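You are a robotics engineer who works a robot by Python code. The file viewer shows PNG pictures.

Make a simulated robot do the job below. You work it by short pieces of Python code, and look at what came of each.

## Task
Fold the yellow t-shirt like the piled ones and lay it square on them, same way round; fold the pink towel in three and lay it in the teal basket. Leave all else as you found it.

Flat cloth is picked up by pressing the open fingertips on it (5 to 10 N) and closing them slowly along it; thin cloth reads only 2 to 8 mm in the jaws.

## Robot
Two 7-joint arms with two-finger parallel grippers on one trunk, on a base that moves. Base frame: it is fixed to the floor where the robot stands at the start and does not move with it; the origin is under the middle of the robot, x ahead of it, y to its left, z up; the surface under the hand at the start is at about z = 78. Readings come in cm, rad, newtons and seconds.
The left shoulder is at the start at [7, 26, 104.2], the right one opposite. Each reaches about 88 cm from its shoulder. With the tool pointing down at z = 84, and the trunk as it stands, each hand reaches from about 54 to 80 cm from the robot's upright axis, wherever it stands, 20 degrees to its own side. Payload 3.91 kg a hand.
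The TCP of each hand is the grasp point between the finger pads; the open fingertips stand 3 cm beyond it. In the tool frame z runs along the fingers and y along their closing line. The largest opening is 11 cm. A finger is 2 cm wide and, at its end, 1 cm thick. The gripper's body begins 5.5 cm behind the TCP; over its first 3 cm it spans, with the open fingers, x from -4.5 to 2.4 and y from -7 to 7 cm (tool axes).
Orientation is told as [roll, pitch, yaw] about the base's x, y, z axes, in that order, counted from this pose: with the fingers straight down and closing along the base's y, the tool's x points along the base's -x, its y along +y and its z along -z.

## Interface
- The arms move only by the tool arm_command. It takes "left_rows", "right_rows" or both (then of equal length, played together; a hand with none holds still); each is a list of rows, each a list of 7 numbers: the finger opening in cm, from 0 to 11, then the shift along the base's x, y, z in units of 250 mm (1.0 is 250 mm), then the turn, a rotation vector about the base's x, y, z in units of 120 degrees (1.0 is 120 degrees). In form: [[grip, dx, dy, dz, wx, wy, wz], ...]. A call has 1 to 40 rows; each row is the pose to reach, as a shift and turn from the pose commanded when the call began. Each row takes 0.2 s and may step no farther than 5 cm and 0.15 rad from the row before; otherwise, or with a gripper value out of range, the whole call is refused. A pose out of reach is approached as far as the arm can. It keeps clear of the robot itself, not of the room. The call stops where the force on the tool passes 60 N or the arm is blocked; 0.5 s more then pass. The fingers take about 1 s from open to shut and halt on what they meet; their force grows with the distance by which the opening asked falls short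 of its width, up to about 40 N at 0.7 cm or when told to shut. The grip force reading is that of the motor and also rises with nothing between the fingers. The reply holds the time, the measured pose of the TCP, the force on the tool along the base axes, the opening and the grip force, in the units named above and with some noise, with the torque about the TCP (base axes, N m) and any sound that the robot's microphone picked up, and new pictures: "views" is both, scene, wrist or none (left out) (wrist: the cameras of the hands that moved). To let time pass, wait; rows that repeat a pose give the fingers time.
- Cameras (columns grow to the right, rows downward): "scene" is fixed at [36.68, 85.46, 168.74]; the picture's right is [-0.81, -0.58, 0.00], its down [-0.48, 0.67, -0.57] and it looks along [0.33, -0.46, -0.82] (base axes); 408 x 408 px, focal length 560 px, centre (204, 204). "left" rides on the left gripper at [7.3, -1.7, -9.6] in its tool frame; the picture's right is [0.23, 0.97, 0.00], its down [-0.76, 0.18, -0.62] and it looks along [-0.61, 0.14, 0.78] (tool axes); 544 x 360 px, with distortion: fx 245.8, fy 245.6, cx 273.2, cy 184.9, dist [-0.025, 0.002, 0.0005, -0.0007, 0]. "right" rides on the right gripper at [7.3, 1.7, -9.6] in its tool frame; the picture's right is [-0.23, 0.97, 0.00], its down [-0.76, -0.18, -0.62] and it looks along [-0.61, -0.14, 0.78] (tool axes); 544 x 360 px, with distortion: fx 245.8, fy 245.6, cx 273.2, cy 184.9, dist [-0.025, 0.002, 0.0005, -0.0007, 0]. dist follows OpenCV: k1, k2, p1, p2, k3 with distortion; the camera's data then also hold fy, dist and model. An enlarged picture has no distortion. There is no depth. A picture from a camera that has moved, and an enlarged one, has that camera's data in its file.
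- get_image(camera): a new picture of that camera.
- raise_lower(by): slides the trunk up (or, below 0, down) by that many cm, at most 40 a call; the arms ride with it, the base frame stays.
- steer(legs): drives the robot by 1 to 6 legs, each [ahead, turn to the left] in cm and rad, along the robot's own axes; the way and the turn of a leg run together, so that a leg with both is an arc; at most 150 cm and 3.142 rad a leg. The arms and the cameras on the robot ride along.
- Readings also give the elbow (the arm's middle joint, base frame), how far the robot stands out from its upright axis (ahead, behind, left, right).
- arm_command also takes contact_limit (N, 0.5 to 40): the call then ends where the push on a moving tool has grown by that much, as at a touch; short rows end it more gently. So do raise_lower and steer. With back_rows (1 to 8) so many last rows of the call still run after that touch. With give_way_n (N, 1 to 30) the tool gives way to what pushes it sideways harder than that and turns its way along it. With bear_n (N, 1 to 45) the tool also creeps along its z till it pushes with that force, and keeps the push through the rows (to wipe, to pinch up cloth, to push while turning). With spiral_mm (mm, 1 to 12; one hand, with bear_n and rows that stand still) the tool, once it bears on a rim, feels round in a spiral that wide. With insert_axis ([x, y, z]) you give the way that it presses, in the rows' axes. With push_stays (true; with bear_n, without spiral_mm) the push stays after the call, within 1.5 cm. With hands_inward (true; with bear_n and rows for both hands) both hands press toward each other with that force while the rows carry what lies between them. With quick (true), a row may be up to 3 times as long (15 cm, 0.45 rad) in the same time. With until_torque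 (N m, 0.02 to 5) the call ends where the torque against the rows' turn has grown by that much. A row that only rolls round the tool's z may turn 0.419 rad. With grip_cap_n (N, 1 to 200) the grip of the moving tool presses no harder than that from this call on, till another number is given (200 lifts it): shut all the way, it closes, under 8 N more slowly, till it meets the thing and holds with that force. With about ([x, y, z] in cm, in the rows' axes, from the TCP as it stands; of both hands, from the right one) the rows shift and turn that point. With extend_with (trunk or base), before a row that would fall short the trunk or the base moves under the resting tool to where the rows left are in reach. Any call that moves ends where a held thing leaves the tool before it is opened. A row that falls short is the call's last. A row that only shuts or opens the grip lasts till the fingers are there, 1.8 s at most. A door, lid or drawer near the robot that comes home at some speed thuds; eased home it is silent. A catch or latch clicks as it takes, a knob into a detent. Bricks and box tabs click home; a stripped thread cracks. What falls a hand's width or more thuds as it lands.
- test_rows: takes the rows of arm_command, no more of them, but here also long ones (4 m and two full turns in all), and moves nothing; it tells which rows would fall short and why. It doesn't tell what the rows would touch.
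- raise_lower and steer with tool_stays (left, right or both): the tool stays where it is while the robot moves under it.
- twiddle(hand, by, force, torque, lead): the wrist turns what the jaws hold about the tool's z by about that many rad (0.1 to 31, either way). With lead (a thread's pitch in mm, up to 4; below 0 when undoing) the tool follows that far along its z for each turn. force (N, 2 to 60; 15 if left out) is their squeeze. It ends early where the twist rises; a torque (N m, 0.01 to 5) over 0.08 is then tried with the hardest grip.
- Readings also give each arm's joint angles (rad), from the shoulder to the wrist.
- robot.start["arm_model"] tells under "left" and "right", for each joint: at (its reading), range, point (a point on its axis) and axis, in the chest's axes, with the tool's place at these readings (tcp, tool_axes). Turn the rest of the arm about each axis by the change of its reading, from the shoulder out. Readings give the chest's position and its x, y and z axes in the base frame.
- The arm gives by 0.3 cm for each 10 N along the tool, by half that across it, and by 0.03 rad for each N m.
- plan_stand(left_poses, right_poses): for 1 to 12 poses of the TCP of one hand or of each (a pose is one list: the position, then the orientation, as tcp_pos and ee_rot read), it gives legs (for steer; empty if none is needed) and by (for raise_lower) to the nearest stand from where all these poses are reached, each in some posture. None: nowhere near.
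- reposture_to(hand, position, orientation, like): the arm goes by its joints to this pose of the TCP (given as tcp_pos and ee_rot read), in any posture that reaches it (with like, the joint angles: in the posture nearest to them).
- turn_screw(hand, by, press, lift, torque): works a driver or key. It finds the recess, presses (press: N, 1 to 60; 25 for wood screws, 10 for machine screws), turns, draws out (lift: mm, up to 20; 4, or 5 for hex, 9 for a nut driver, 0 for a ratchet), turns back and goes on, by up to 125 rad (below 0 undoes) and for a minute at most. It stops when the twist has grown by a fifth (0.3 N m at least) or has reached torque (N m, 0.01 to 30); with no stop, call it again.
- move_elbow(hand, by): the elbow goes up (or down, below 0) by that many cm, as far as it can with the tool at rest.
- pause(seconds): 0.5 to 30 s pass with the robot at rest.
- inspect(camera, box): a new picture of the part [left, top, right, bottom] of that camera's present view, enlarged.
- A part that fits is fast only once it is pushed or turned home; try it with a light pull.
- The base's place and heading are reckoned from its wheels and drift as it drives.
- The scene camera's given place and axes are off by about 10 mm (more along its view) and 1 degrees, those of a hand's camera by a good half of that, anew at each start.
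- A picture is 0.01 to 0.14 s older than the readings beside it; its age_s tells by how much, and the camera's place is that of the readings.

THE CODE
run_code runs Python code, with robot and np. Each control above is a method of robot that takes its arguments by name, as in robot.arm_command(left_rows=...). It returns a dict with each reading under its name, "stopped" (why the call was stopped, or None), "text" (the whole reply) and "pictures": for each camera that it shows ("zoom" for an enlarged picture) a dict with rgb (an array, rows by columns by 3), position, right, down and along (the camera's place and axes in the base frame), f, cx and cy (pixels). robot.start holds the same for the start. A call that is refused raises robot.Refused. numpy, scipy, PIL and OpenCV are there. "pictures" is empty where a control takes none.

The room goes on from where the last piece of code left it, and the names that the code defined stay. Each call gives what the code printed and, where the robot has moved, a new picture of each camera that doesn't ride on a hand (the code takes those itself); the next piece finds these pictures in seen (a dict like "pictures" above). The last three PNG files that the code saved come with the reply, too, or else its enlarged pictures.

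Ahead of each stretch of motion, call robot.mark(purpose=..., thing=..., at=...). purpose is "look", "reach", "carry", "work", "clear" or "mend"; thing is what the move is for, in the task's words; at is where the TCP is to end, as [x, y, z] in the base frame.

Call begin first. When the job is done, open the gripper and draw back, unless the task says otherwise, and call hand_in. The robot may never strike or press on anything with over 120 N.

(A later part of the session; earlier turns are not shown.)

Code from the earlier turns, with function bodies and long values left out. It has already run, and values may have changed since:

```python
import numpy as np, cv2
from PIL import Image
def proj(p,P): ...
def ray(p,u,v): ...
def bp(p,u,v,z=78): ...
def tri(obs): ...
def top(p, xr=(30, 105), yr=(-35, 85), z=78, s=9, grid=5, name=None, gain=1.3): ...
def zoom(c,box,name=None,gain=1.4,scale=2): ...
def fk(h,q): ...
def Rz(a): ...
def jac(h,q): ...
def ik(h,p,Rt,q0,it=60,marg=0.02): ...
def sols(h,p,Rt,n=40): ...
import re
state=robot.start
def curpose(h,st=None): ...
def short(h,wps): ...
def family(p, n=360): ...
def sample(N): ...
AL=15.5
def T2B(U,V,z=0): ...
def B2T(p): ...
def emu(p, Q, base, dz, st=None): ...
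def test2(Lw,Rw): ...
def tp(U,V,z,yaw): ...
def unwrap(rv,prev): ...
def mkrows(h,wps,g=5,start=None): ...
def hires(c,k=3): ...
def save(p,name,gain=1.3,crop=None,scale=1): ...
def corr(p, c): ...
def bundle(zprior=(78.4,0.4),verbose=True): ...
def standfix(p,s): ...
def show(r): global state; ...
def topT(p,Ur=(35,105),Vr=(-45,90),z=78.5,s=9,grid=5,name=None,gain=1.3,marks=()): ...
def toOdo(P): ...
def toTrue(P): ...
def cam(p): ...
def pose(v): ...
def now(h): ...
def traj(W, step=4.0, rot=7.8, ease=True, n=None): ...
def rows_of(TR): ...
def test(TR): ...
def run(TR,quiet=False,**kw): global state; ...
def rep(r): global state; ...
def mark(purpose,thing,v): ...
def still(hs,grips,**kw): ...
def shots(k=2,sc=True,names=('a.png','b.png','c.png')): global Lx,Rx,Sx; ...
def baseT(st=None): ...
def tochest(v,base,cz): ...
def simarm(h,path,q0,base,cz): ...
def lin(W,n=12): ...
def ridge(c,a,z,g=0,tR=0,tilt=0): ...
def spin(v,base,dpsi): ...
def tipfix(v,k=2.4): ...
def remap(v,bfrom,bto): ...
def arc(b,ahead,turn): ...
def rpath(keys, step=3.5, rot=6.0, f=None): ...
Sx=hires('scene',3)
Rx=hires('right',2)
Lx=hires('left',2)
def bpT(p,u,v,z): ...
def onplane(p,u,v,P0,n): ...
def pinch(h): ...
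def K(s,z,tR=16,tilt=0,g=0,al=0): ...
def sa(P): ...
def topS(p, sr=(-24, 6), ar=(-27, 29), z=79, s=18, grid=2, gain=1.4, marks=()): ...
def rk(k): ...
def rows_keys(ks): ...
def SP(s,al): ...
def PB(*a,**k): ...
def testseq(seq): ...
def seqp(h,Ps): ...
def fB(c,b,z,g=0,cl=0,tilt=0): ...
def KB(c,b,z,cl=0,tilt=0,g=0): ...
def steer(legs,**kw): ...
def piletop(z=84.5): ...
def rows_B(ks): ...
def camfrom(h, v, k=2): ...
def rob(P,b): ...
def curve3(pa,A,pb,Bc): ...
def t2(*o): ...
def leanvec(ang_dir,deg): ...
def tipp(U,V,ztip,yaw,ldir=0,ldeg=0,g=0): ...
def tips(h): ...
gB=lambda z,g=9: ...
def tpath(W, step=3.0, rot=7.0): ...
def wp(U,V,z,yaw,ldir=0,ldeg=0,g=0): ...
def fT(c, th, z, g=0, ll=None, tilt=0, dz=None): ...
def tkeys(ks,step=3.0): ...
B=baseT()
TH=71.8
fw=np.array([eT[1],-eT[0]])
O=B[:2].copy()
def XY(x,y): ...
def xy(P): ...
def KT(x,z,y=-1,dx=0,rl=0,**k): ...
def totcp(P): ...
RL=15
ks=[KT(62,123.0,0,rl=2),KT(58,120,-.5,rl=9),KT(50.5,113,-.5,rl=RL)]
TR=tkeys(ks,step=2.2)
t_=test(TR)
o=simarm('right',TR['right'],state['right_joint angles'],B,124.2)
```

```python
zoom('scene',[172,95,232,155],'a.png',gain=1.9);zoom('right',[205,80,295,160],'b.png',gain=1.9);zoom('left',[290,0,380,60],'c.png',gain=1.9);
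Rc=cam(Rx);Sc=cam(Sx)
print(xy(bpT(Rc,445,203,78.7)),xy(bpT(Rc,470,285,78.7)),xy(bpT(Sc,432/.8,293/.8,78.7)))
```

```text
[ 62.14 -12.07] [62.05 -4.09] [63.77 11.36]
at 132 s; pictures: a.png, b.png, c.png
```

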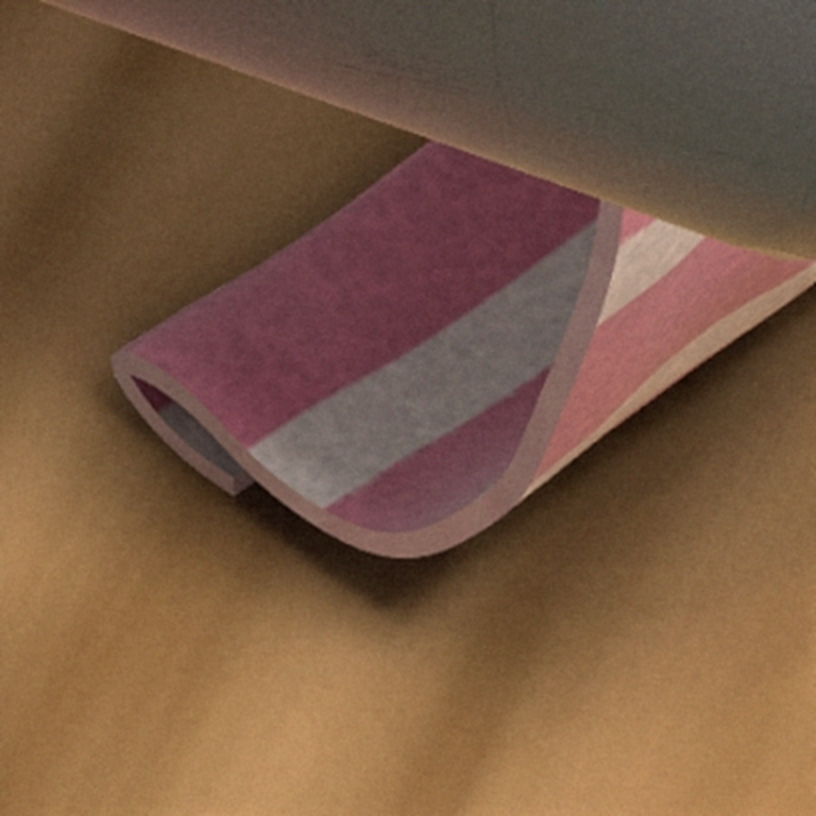

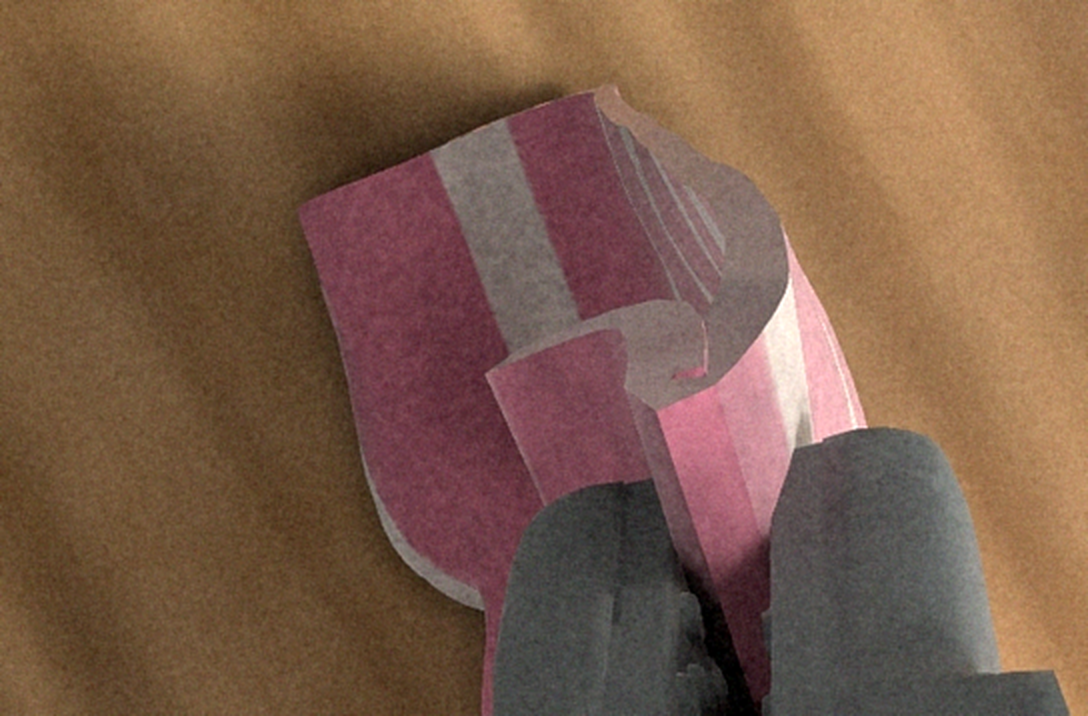

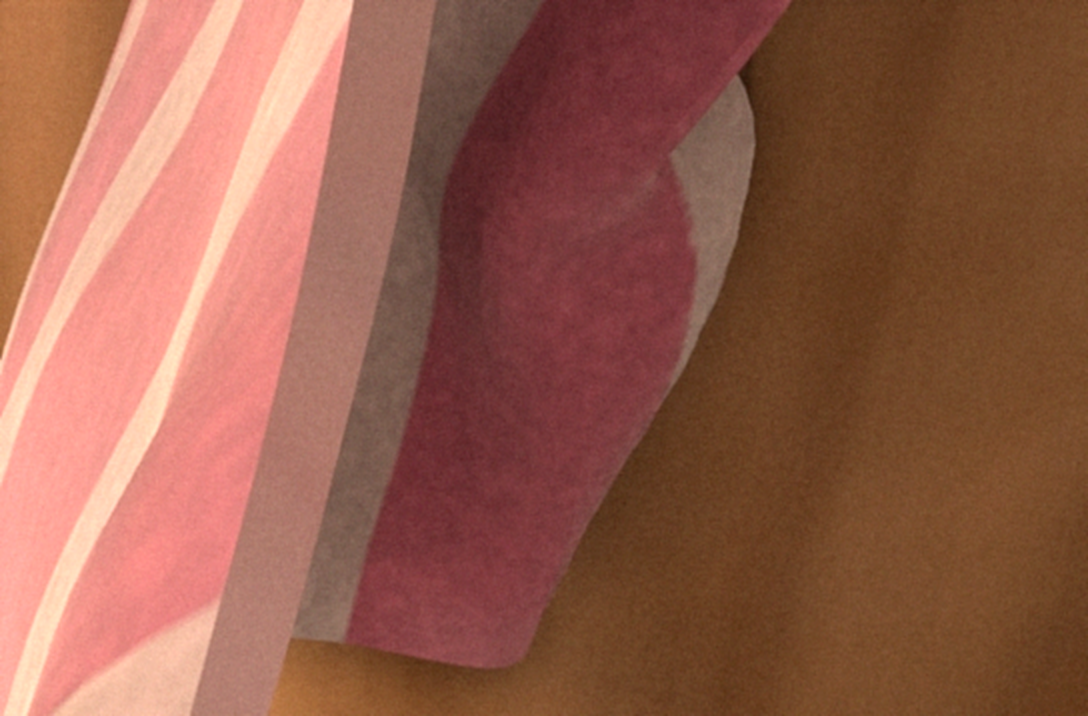

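```python
HT=9.9
mark('mend','pink towel',[*XY(62,-10),126])
TR=tkeys([KT(56,119,-.5,rl=10),KT(62,123,-.3,rl=3)],step=1.6); print(test(TR))
run(TR)
S7=hires('scene',3);R7=hires('right',2)
zoom('scene',[160,10,280,150],'a.png',gain=1.7);zoom('right',[225,20,325,160],'b.png',gain=1.7);
```

```text
every row is in reach
t 135.1 stopped None base [25.3, 10.99, -0.021] chest z 124.2
left [  89.36   -4.09  127.67 -108.1   -28.54    9.33] F [2.1, -0.6, -0.6] open 0.54 gf 5.2
    q [2.187, 0.267, -1.927, 1.093, -1.176, 0.949, 1.054] elbow T [ 73.57  24.86 144.9 ]
right [  82.58  -24.26  125.89 -288.42   -2.83    0.94] F [-0.1, 0.9, -0.5] open 0.4 gf 40.4
    q [2.313, -0.195, -2.555, 0.892, -1.314, 1.211, 0.841] elbow T [ 56.57 -22.38 147.2 ]
["left joints allow a turn about the tool's z of: [4.712, -2.094]", "right joints allow a turn about the tool's z of: [0.0, 0.0]"]
at 138 s; pictures: scene, a.png, b.png
```

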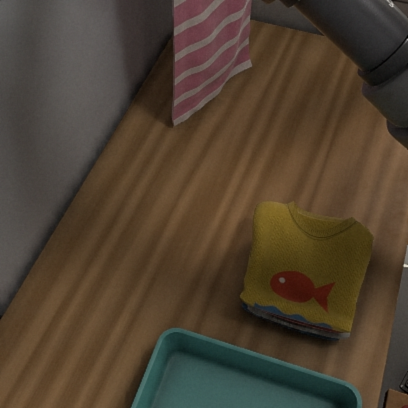

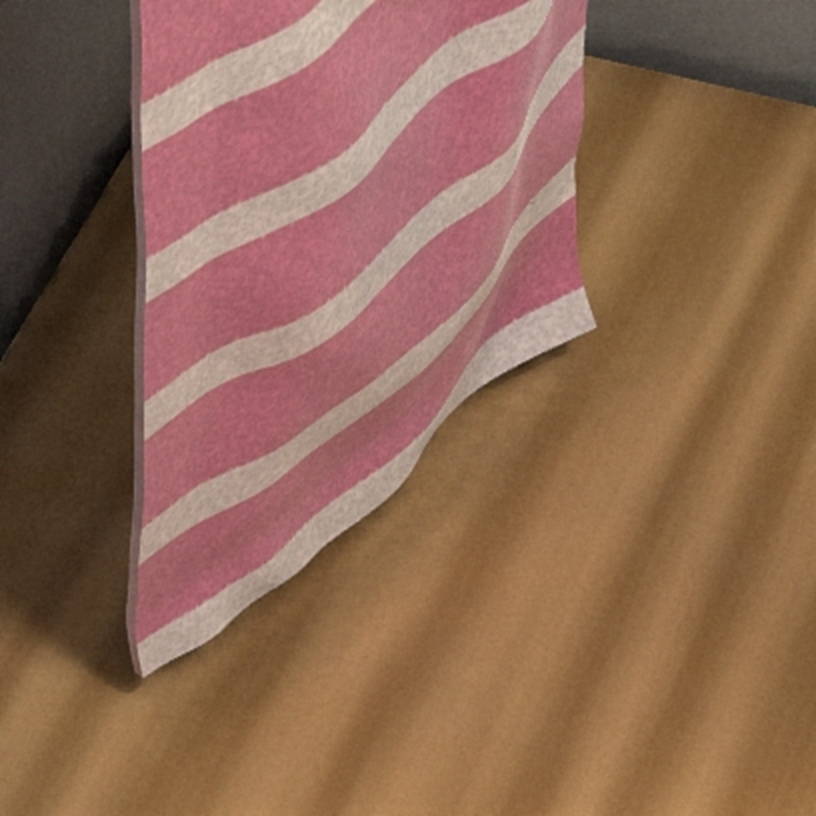

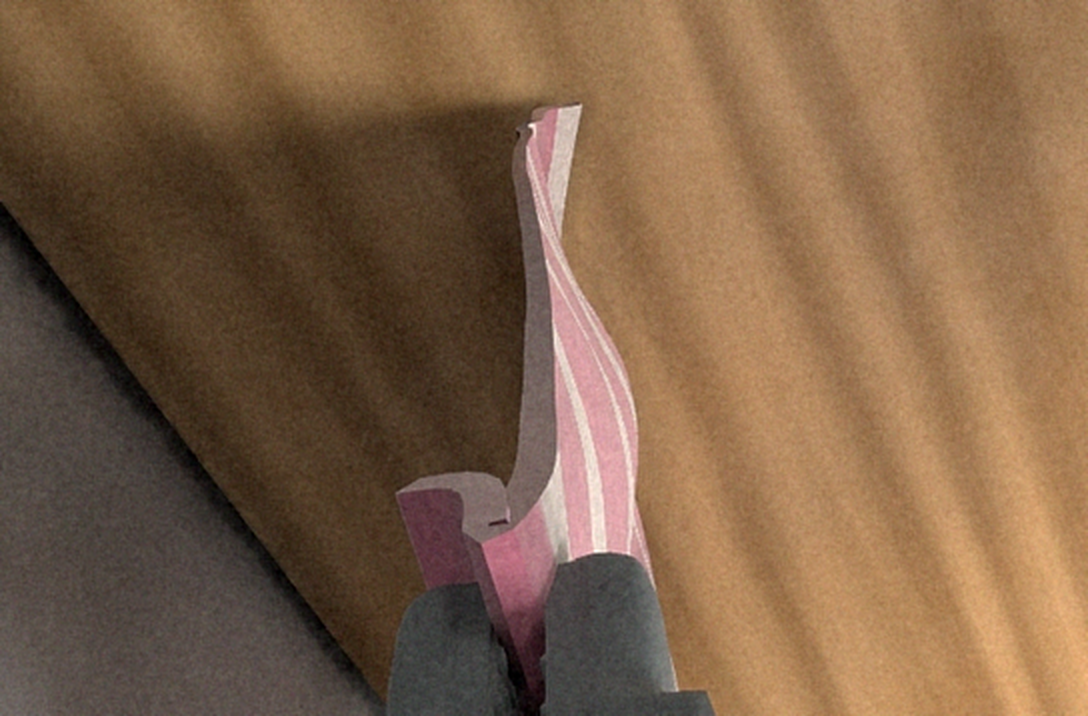

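```python
def KT(x,z,y=-1,dx=0,rl=0,**k):
    P=fT(XY(x,y),TH,z,**k); P['left'][0]+=dx*fw[0];P['left'][1]+=dx*fw[1]
    P['right'][4:6]=np.array(P['right'][4:6])+leanvec(TH,rl); return P
for x0,t0,y,rl in ((26,-25,-2,15),(27,-20,-2,15),(28,-25,-2,15),(27,-30,-1.5,18)):
    ks=[KT(45,124.5,-1,rl=10,tilt=t0/2),KT(x0,123.5,y,rl=rl,tilt=t0),KT(x0+4,119.5,y,rl=rl,tilt=t0*.9),KT(x0+18,105.5,y,rl=rl,tilt=t0*.3),KT(x0+33,90.3,y,rl=rl-3,tilt=8),KT(x0+28,88.5,y,dx=-.8,dz=1.5,rl=rl-3,tilt=12),KT(x0+21.5,79.8,y,dx=-2.5,dz=0,ll=20,rl=rl-3,tilt=20)]
    TR=tkeys(ks,step=3); o=simarm('right',TR['right'],state['right_joint angles'],B,124.2)
    print(x0,t0,len(TR['left']),re.sub(r'\(1 is at the shoulder\)|; with extend_with[^)]*|; another posture[^;)]*','',test(TR)),'\n   elbowV',o[::3,9].round(0),'U',o[::6,8].round(0))
```

```text
26 -25 36 every row is in reach 
   elbowV [-22. -24. -27. -31. -35. -34. -33. -32. -32. -31. -32. -30.] U [56. 48. 49. 55. 60. 62.]
27 -20 36 every row is in reach 
   elbowV [-22. -25. -28. -32. -34. -34. -33. -32. -31. -31. -32. -30.] U [56. 48. 48. 55. 60. 62.]
28 -25 35 every row is in reach 
   elbowV [-22. -24. -27. -31. -34. -33. -32. -31. -30. -31. -31. -29.] U [56. 48. 50. 56. 61. 62.]
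27 -30 35 every row is in reach 
   elbowV [-22. -23. -25. -29. -32. -31. -30. -29. -28. -29. -29. -27.] U [56. 49. 50. 57. 61. 63.]
at 138 s; pictures: scene
```

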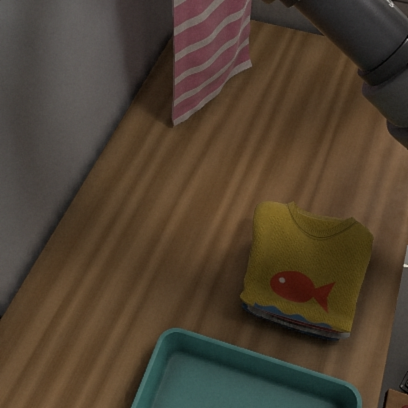

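```python
YC=-1.5;RL=18
mark('work','pink towel',[*XY(48,-11),82.8])
TR=tkeys([KT(45,124.7,-1,rl=12,tilt=-15),KT(27,124,YC,rl=RL,tilt=-29)],step=2.6); print(test(TR))
run(TR)
if B2T(toTrue(state['right_elbow']))[1]>-33:
    R8=hires('right',2); save(R8,'c.png')
    TR=tkeys([KT(29.5,121.3,YC,rl=RL,tilt=-28),KT(38,113,YC,rl=RL,tilt=-19)],step=1.8); print(test(TR))
    run(TR); shots()
```

```text
every row is in reach
t 141.2 stopped None base [25.31, 10.99, -0.021] chest z 124.22
left [  56.94    5.13  128.24 -100.44  -21.33   34.69] F [1.5, -0.8, 0.1] open 0.54 gf 5.4
    q [1.988, 0.665, -1.155, 2.265, -0.913, 0.953, 2.431] elbow T [ 75.13  38.98 138.1 ]
right [  50.82  -14.59  126.6  -288.27   -8.25   33.09] F [0.6, 1.9, 0.8] open 0.4 gf 39.6
    q [2.564, 0.134, -1.883, 2.044, -1.169, 1.377, 1.801] elbow T [ 46.13 -30.83 155.5 ]
["left joints allow a turn about the tool's z of: [5.411, -0.524]", "right joints allow a turn about the tool's z of: [1.222, -5.236]"]
every row is in reach
t 147.0 stopped None base [25.3, 10.99, -0.021] chest z 124.21
left [  66.89    1.74  117.5  -103.25  -23.3    26.12] F [1.8, 0.1, 0.1] open 0.54 gf 5.8
    q [1.871, 0.62, -1.414, 2.117, -1.1, 0.663, 1.883] elbow T [ 77.25  36.6  134.3 ]
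right [  60.62  -17.62  115.64 -288.17  -11.16   23.9 ] F [0.6, 0.5, 0.7] open 0.4 gf 40.3
    q [2.372, 0.019, -2.117, 1.916, -1.141, 0.993, 1.674] elbow T [ 53.07 -28.76 150.3 ]
["left joints allow a turn about the tool's z of: [4.887, -1.047]", "right joints allow a turn about the tool's z of: [1.396, -4.887]"]
at 147 s; pictures: scene, a.png, b.png, c.png
```

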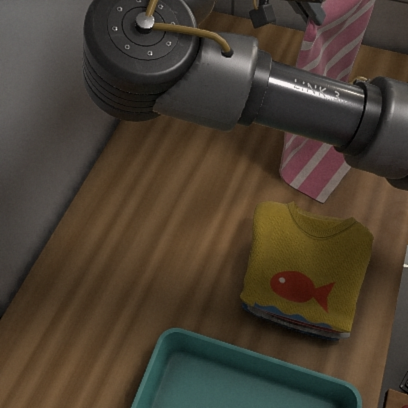

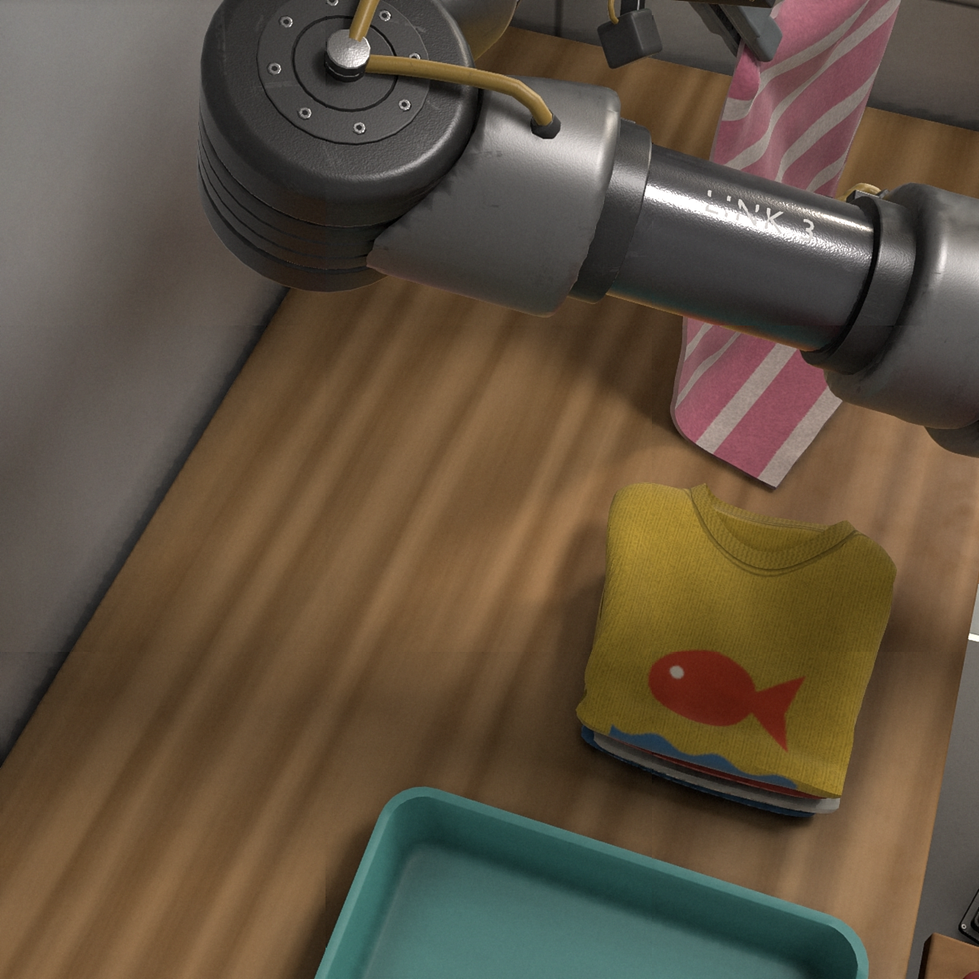

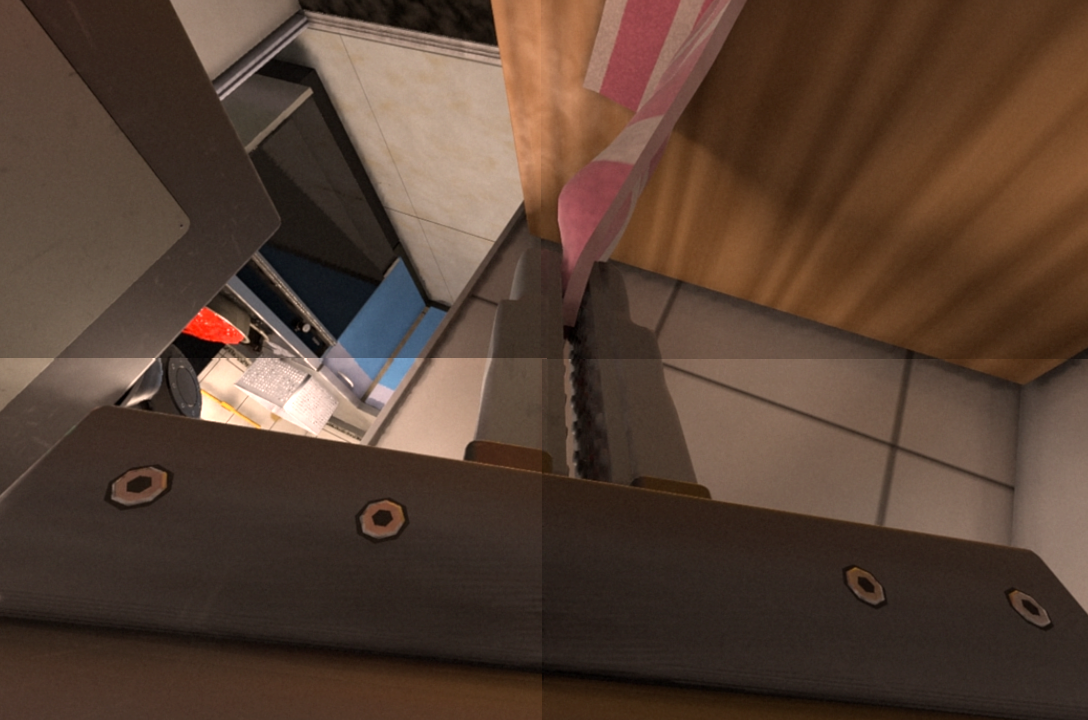

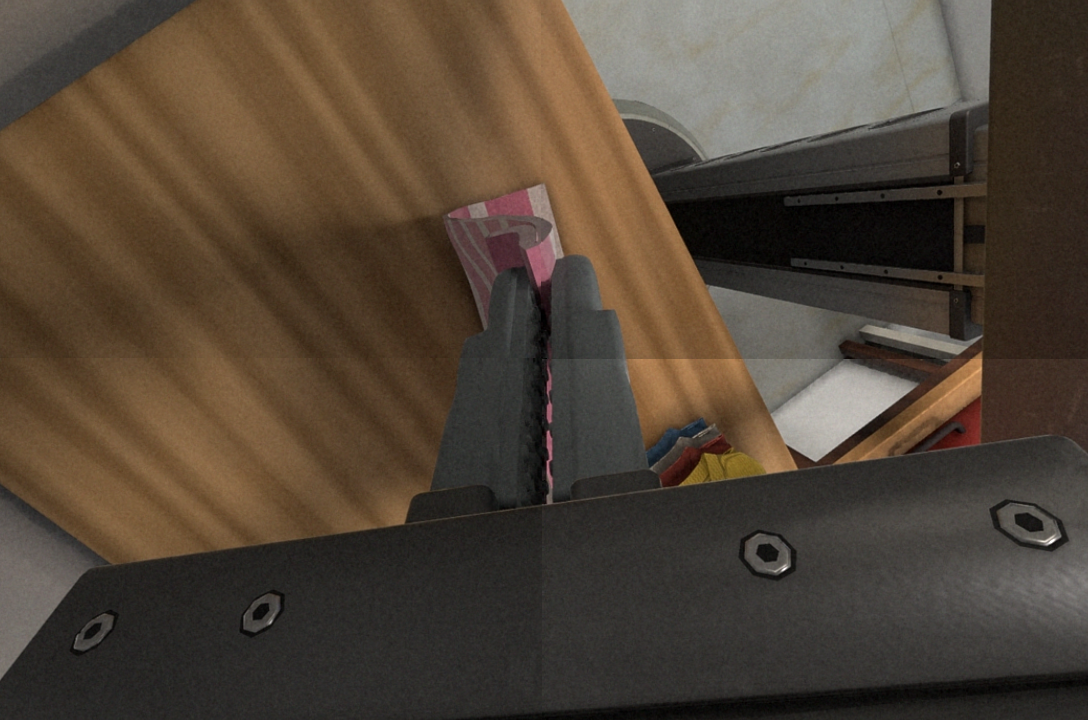

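```python
def topF(p,xr=(20,66),yr=(-20,18),z=78.5,s=14,grid=2,gain=1.5):
    q=dict(p); Rm=Rz(-AL-(TH-90)); o=T2B(*O)
    q['position']=Rm@(p['position']-o)
    for k in('right','down','along'): q[k]=Rm@p[k]
    return top(q,xr,yr,z,s,grid,None,gain)
Sc,Lc,Rc=cam(Sx),cam(Lx),cam(Rx)
print('C',xy(bpT(Sc,777/.8,487/.8,78.4)),'D',xy(bpT(Lc,584,87,78.4)),xy(bpT(Rc,544,184,78.4)))
print('stripes',xy(bpT(Sc,757/.8,476/.8,78.4)),xy(bpT(Sc,712/.8,453/.8,78.4)))
TR=tkeys([KT(48,103,YC,rl=RL,tilt=-6),KT(57.5,92.5,YC,rl=15,tilt=8,dz=2.2)],step=2.2); print(test(TR))
run(TR); shots()
Image.fromarray(np.hstack([topF(cam(Sx)),topF(cam(Rx))])).save('d.png')
```

```text
C [27.88 10.64] D [ 28.17 -14.88] [ 28.44 -14.42]
stripes [29.76 10.69] [33.97 10.95]
every row is in reach
t 151.2 stopped None base [25.3, 10.99, -0.021] chest z 124.43
left [  84.29   -3.89   97.24 -110.46  -31.18    2.37] F [2.4, -0.6, -0.6] open 0.54 gf 4.9
    q [1.553, 0.522, -1.702, 1.686, -0.897, 0.065, 1.119] elbow T [ 79.39  32.45 123.4 ]
right [  77.89  -23.37   95.35 -287.94  -16.99   -3.02] F [-0.4, 0.5, 0.3] open 0.4 gf 39.8
    q [1.878, -0.045, -2.288, 1.52, -1.126, 0.194, 1.513] elbow T [ 62.34 -29.45 133.9 ]
["left joints allow a turn about the tool's z of: [4.363, -1.92]", "right joints allow a turn about the tool's z of: [1.571, -4.538]"]
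at 151 s; pictures: scene, b.png, c.png, d.png
```

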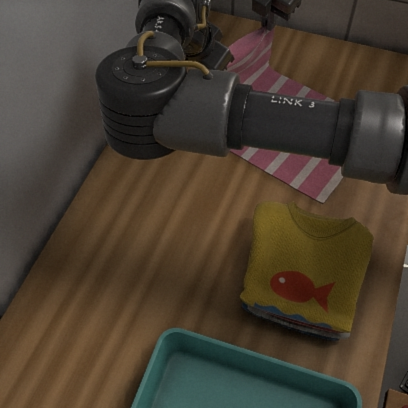

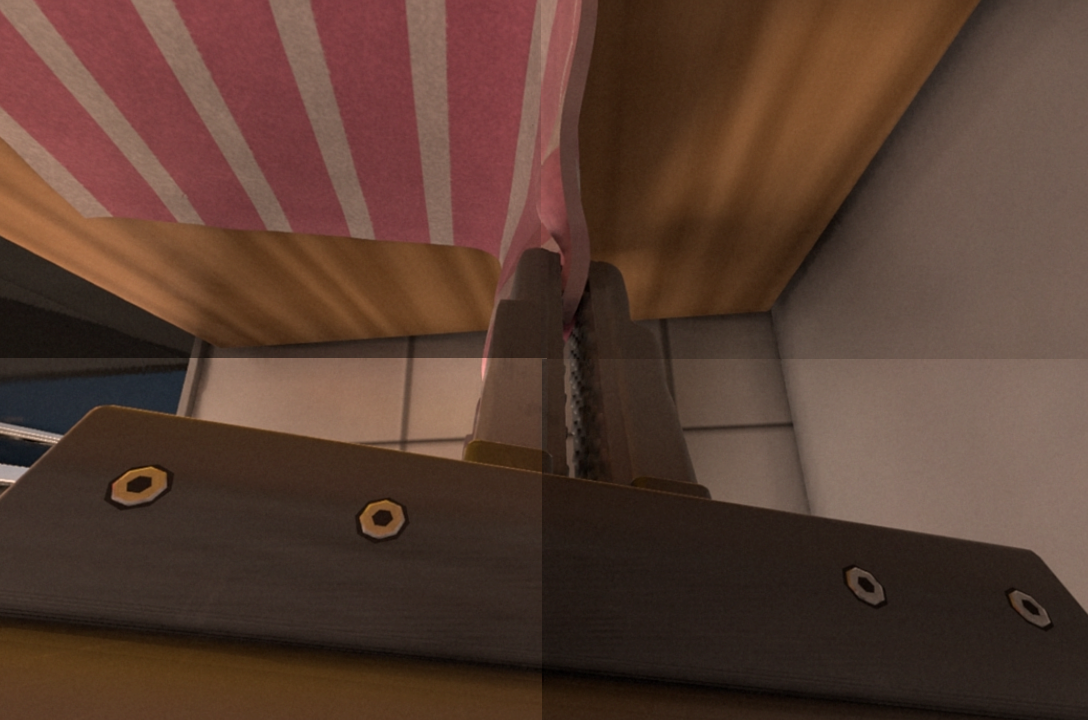

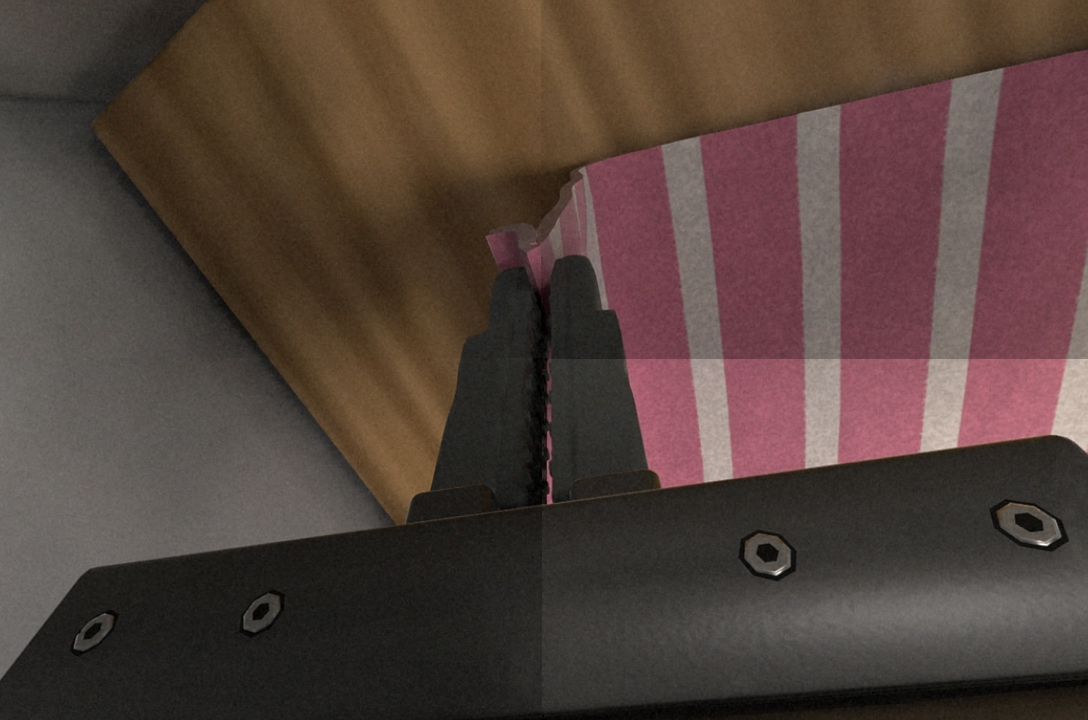

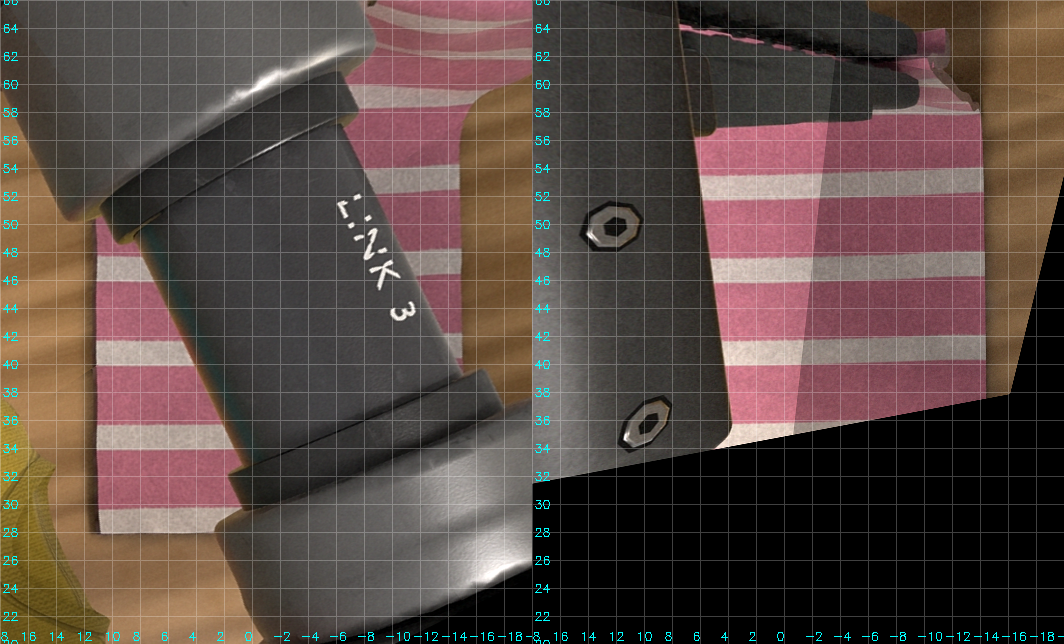

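```python
k1=KT(60.3,89.4,YC,rl=14,tilt=12,dz=2.4,ll=34)
HT=10.1;k2=KT(56.5,86.3,YC-.1,rl=12,tilt=14,dz=1.8,dx=-1.2,ll=39)
HT=10.4;k3=KT(51.1,80.3,YC-.2,rl=10,tilt=16,dz=0.2,dx=-2.7,ll=44)
TR=tkeys([k1,k2,k3],step=1.6); t_=test(TR); o=simarm('right',TR['right'],state['right_joint angles'],B,124.2);print(len(TR['left']),t_,o[:,9].min())
if 'every' in t_ and o[:,9].min()>-33.5:
    run(TR); shots()
```

```text
15 every row is in reach -31.571402510876418
t 154.8 stopped None base [25.31, 10.99, -0.021] chest z 124.13
left [  75.73   -0.32   82.63 -114.69  -46.22    1.79] F [4.2, -5.8, -0.5] open 0.54 gf 5.0
    q [1.117, 0.71, -1.768, 1.841, -0.377, -0.155, 0.689] elbow T [ 74.53  40.5  110.2 ]
right [  71.05  -21.95   83.19 -287.89  -14.01  -12.06] F [-1.0, 5.4, 0.7] open 0.4 gf 40.3
    q [1.573, 0.079, -2.192, 1.756, -1.159, -0.363, 1.7] elbow T [ 62.35 -34.13 122.4 ]
["left joints allow a turn about the tool's z of: [3.84, -2.443]", "right joints allow a turn about the tool's z of: [1.396, -4.712]"]
at 155 s; pictures: scene, a.png, b.png, c.png
```

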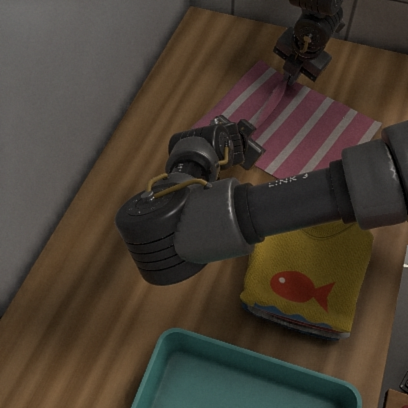

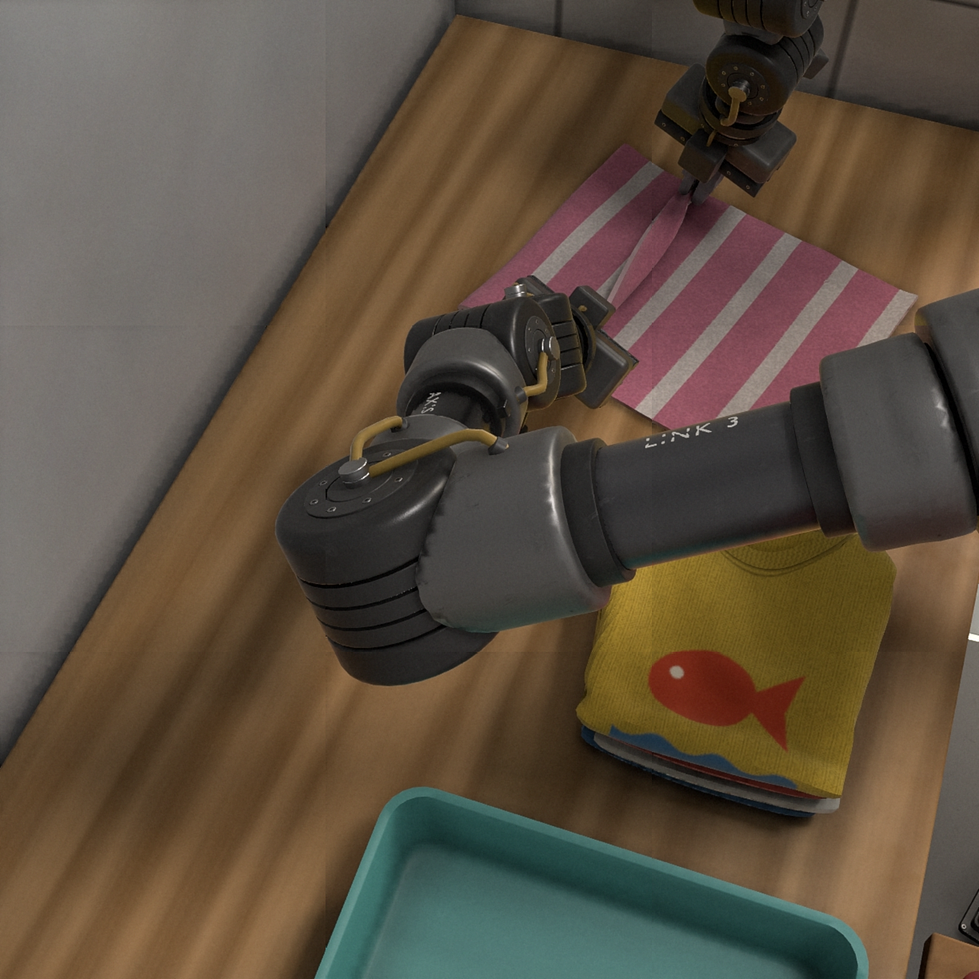

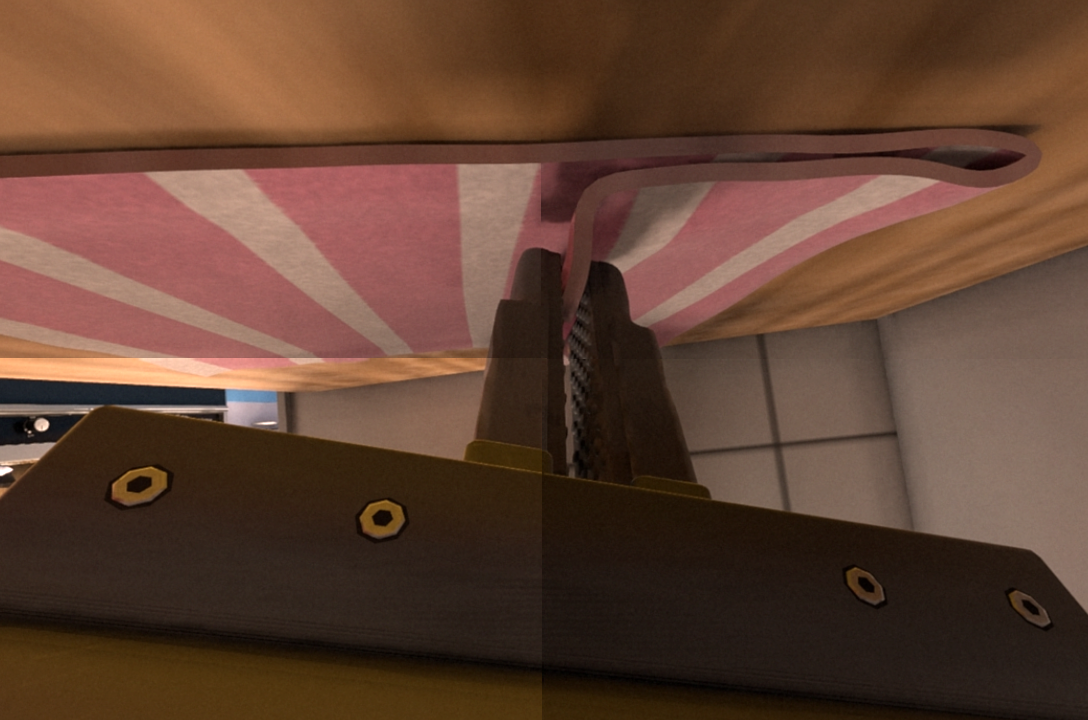

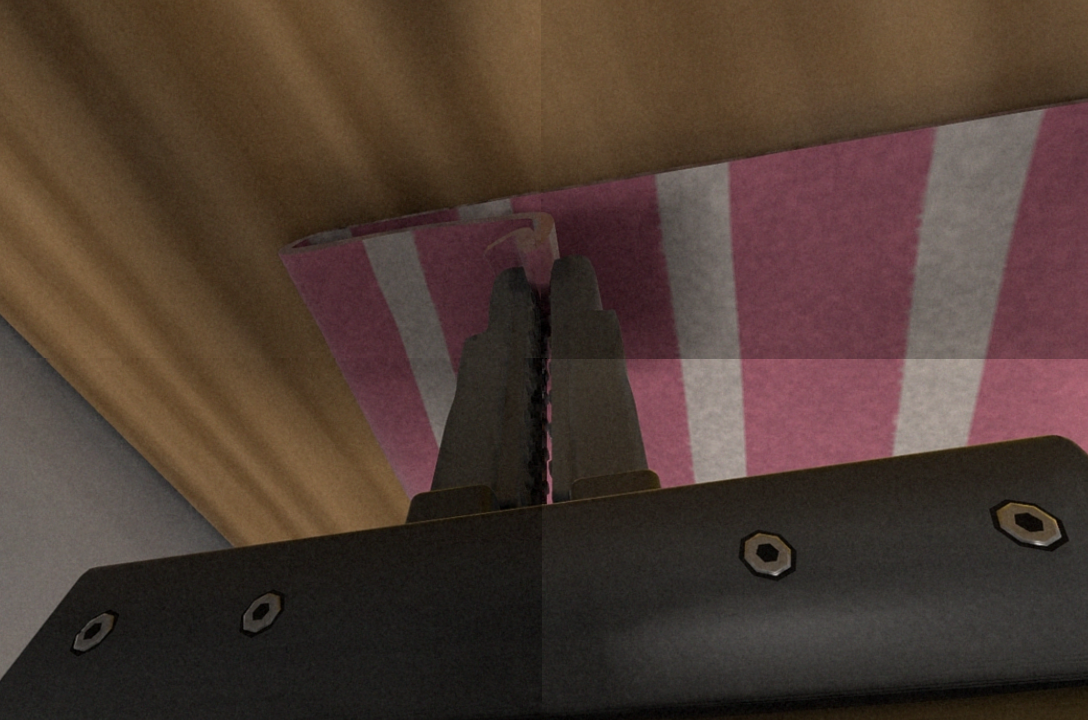

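```python
print(state['stands out'])
HT=10.3
ks=[KT(50.6,80.3,YC-.1,rl=12,tilt=16,dz=.2,dx=-2.7,ll=44,g=2),KT(49.6,80.3,YC-.1,rl=14,tilt=16,dz=.2,dx=-2.5,ll=44,g=3.5),KT(48.2,80.4,YC-.1,rl=15,tilt=15,dz=.2,dx=-2,ll=43,g=3.5),KT(46.8,80.6,YC-.1,rl=16,tilt=14,dz=.3,dx=-1.4,ll=42,g=3.5),KT(45.6,81.2,YC-.1,rl=17,tilt=12,dz=.4,dx=-.8,ll=39,g=3.5),KT(45,83,YC-.1,rl=18,tilt=10,dz=.4,dx=-.4,ll=35,g=3.5),KT(44.5,85,YC-.1,rl=19,tilt=7,dz=.4,ll=30,g=3.5)]
TR={h:np.array([totcp(k)[h] for k in ks]) for h in('left','right')}
t_=test(TR); o=simarm('right',TR['right'],state['right_joint angles'],B,124.2);print(t_,o[:,9])
if 'every' in t_ and o[:,9].min()>-34.2:
    mark('clear','pink towel',TR['right'][-1]); run(TR); shots()
```

```text
[54.0, 28.0, 56.0, 34.0]
every row is in reach [-32.73 -31.54 -30.95 -30.34 -30.   -29.94 -30.07]
t 157.4 stopped None base [25.3, 10.99, -0.021] chest z 124.18
left [  72.14    0.5    87.93 -109.93  -30.63    3.19] F [2.6, -0.1, -0.3] open 3.46 gf 0.1
    q [1.356, 0.62, -1.796, 2.054, -0.775, -0.295, 1.199] elbow T [ 77.83  36.43 116.6 ]
right [  65.52  -19.87   87.87 -288.32  -20.6    -0.96] F [-0.1, -0.4, 0.2] open 3.49 gf 0.0
    q [1.717, -0.077, -2.234, 1.887, -1.244, -0.061, 1.932] elbow T [ 63.56 -28.45 127.8 ]
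["left joints allow a turn about the tool's z of: [4.189, -1.745]", "right joints allow a turn about the tool's z of: [1.047, -4.887]"]
at 157 s; pictures: scene, a.png, b.png, c.png
```

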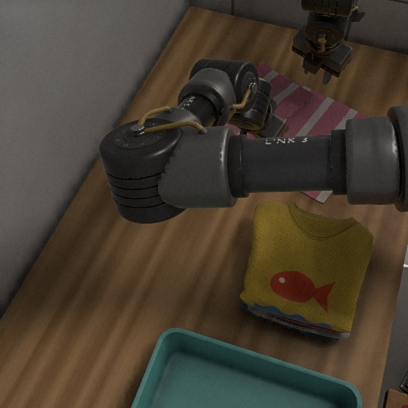

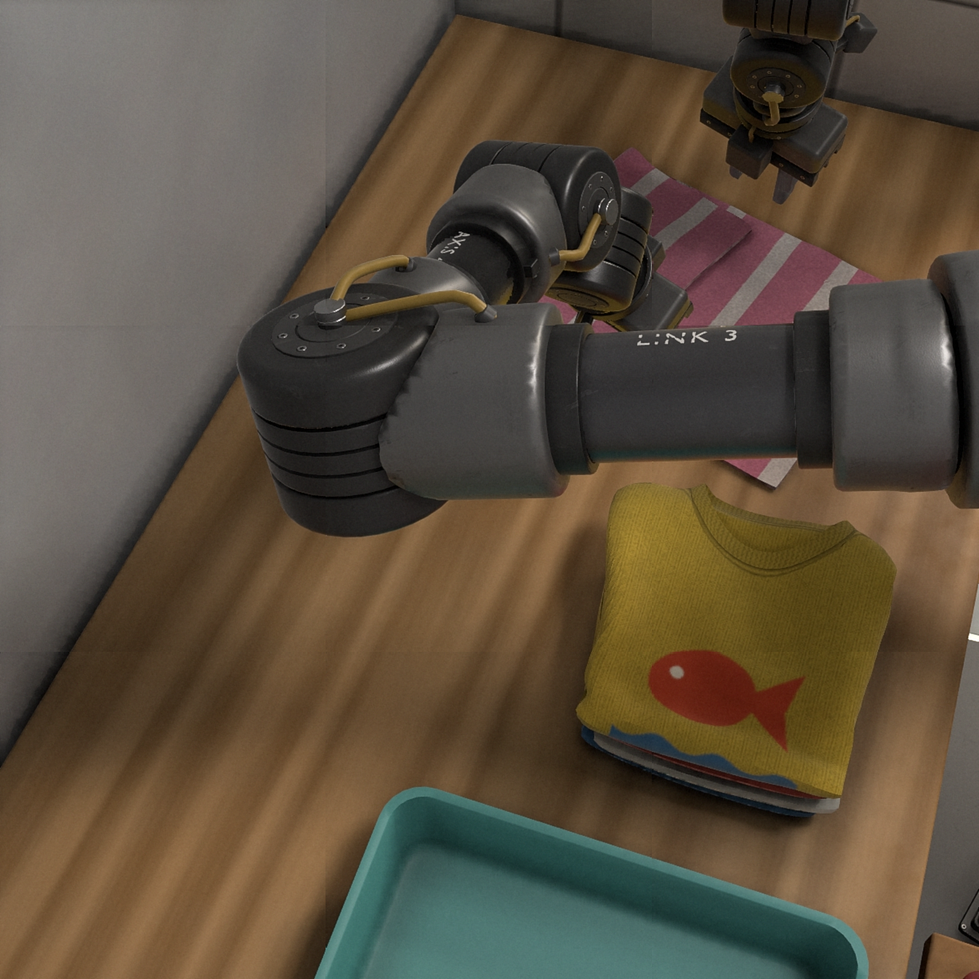

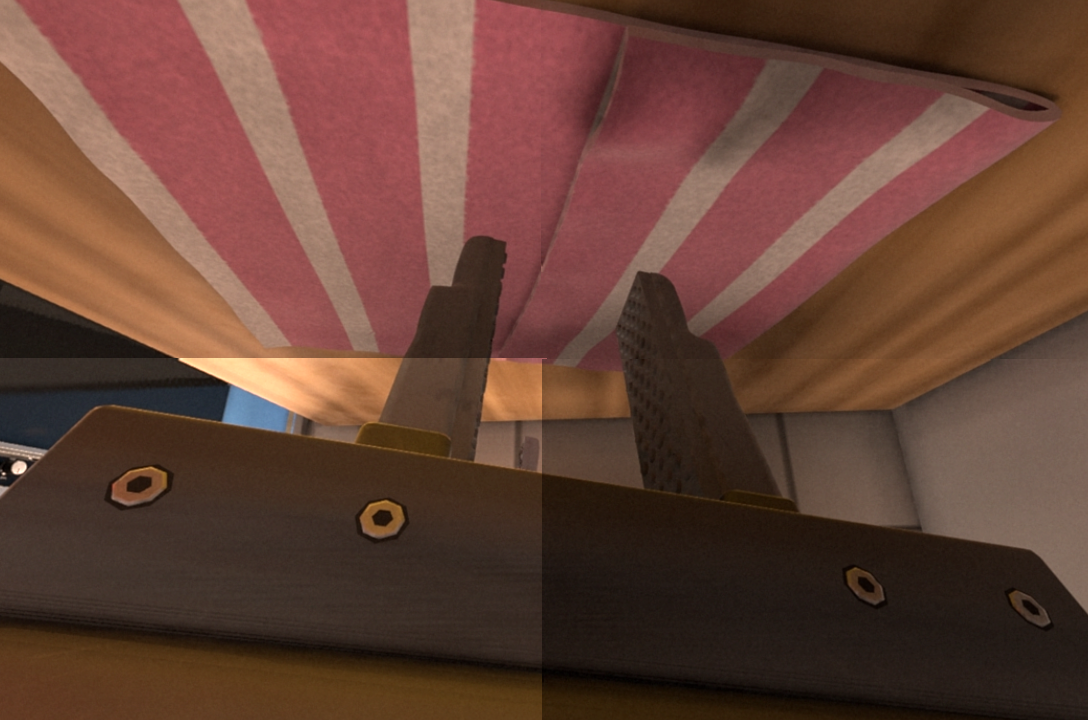

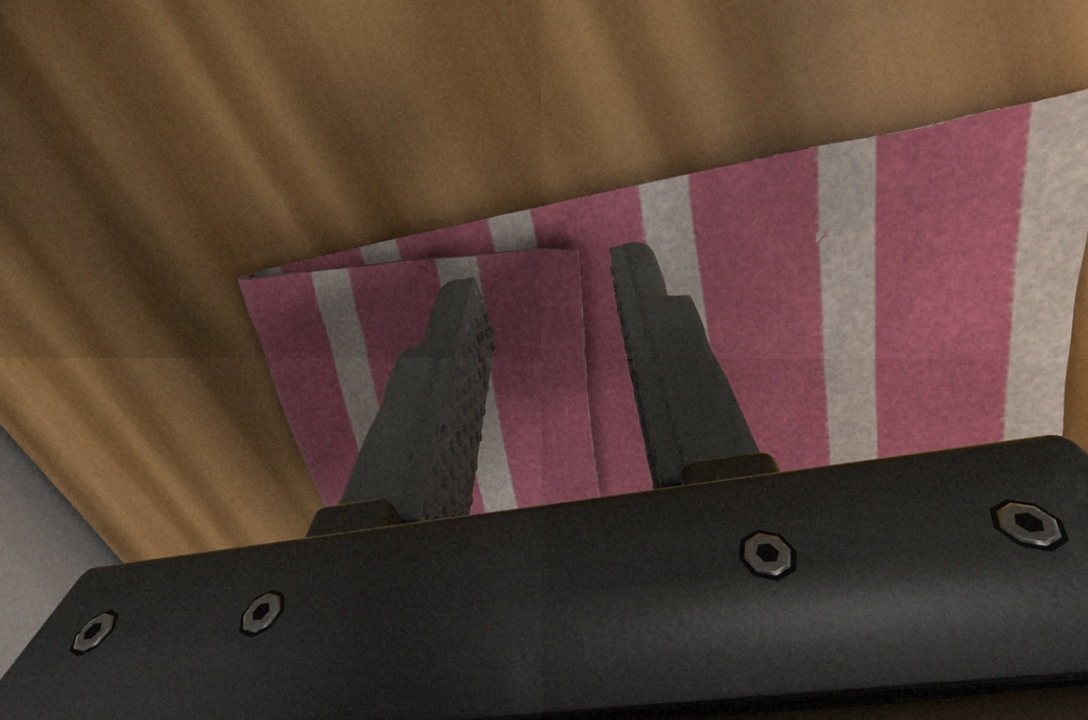

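```python
Image.fromarray(np.hstack([topF(cam(Lx),z=78.7),topF(cam(Rx),z=78.7)])).save('a.png')
Image.fromarray(topF(cam(Sx),z=78.5)).save('b.png')
Lc,Rc,Sc=cam(Lx),cam(Rx),cam(Sx)
print('A',t2((Rc,579,251),(Sc,751/.8,230/.8)),'foldR',t2((Rc,239,279),(Sc,630/.8,148/.8)))
for n,(c,u,v,z) in dict(A=(Rc,579,251,79.2),B=(Lc,625,33,79.0),foldL=(Lc,1060,110,78.7),foldR=(Rc,239,279,78.9),C=(Sc,774/.8,488/.8,78.4),D=(Lc,263,347,78.4),Dr=(Rc,1031,102,78.4)).items(): print(n,xy(bpT(c,u,v,z)))
```

```text
A (array([ 65.4 , -21.31,  79.29]), np.float64(1.6)) foldR (array([ 78.99, -27.38,  80.11]), np.float64(4.1))
A [ 44.55 -12.55]
B [45.36 11.64]
foldL [60.4 11.8]
foldR [ 60.38 -13.98]
C [28.03 10.88]
D [ 27.52 -15.89]
Dr [ 30.11 -14.47]
at 157 s; pictures: a.png, b.png
```

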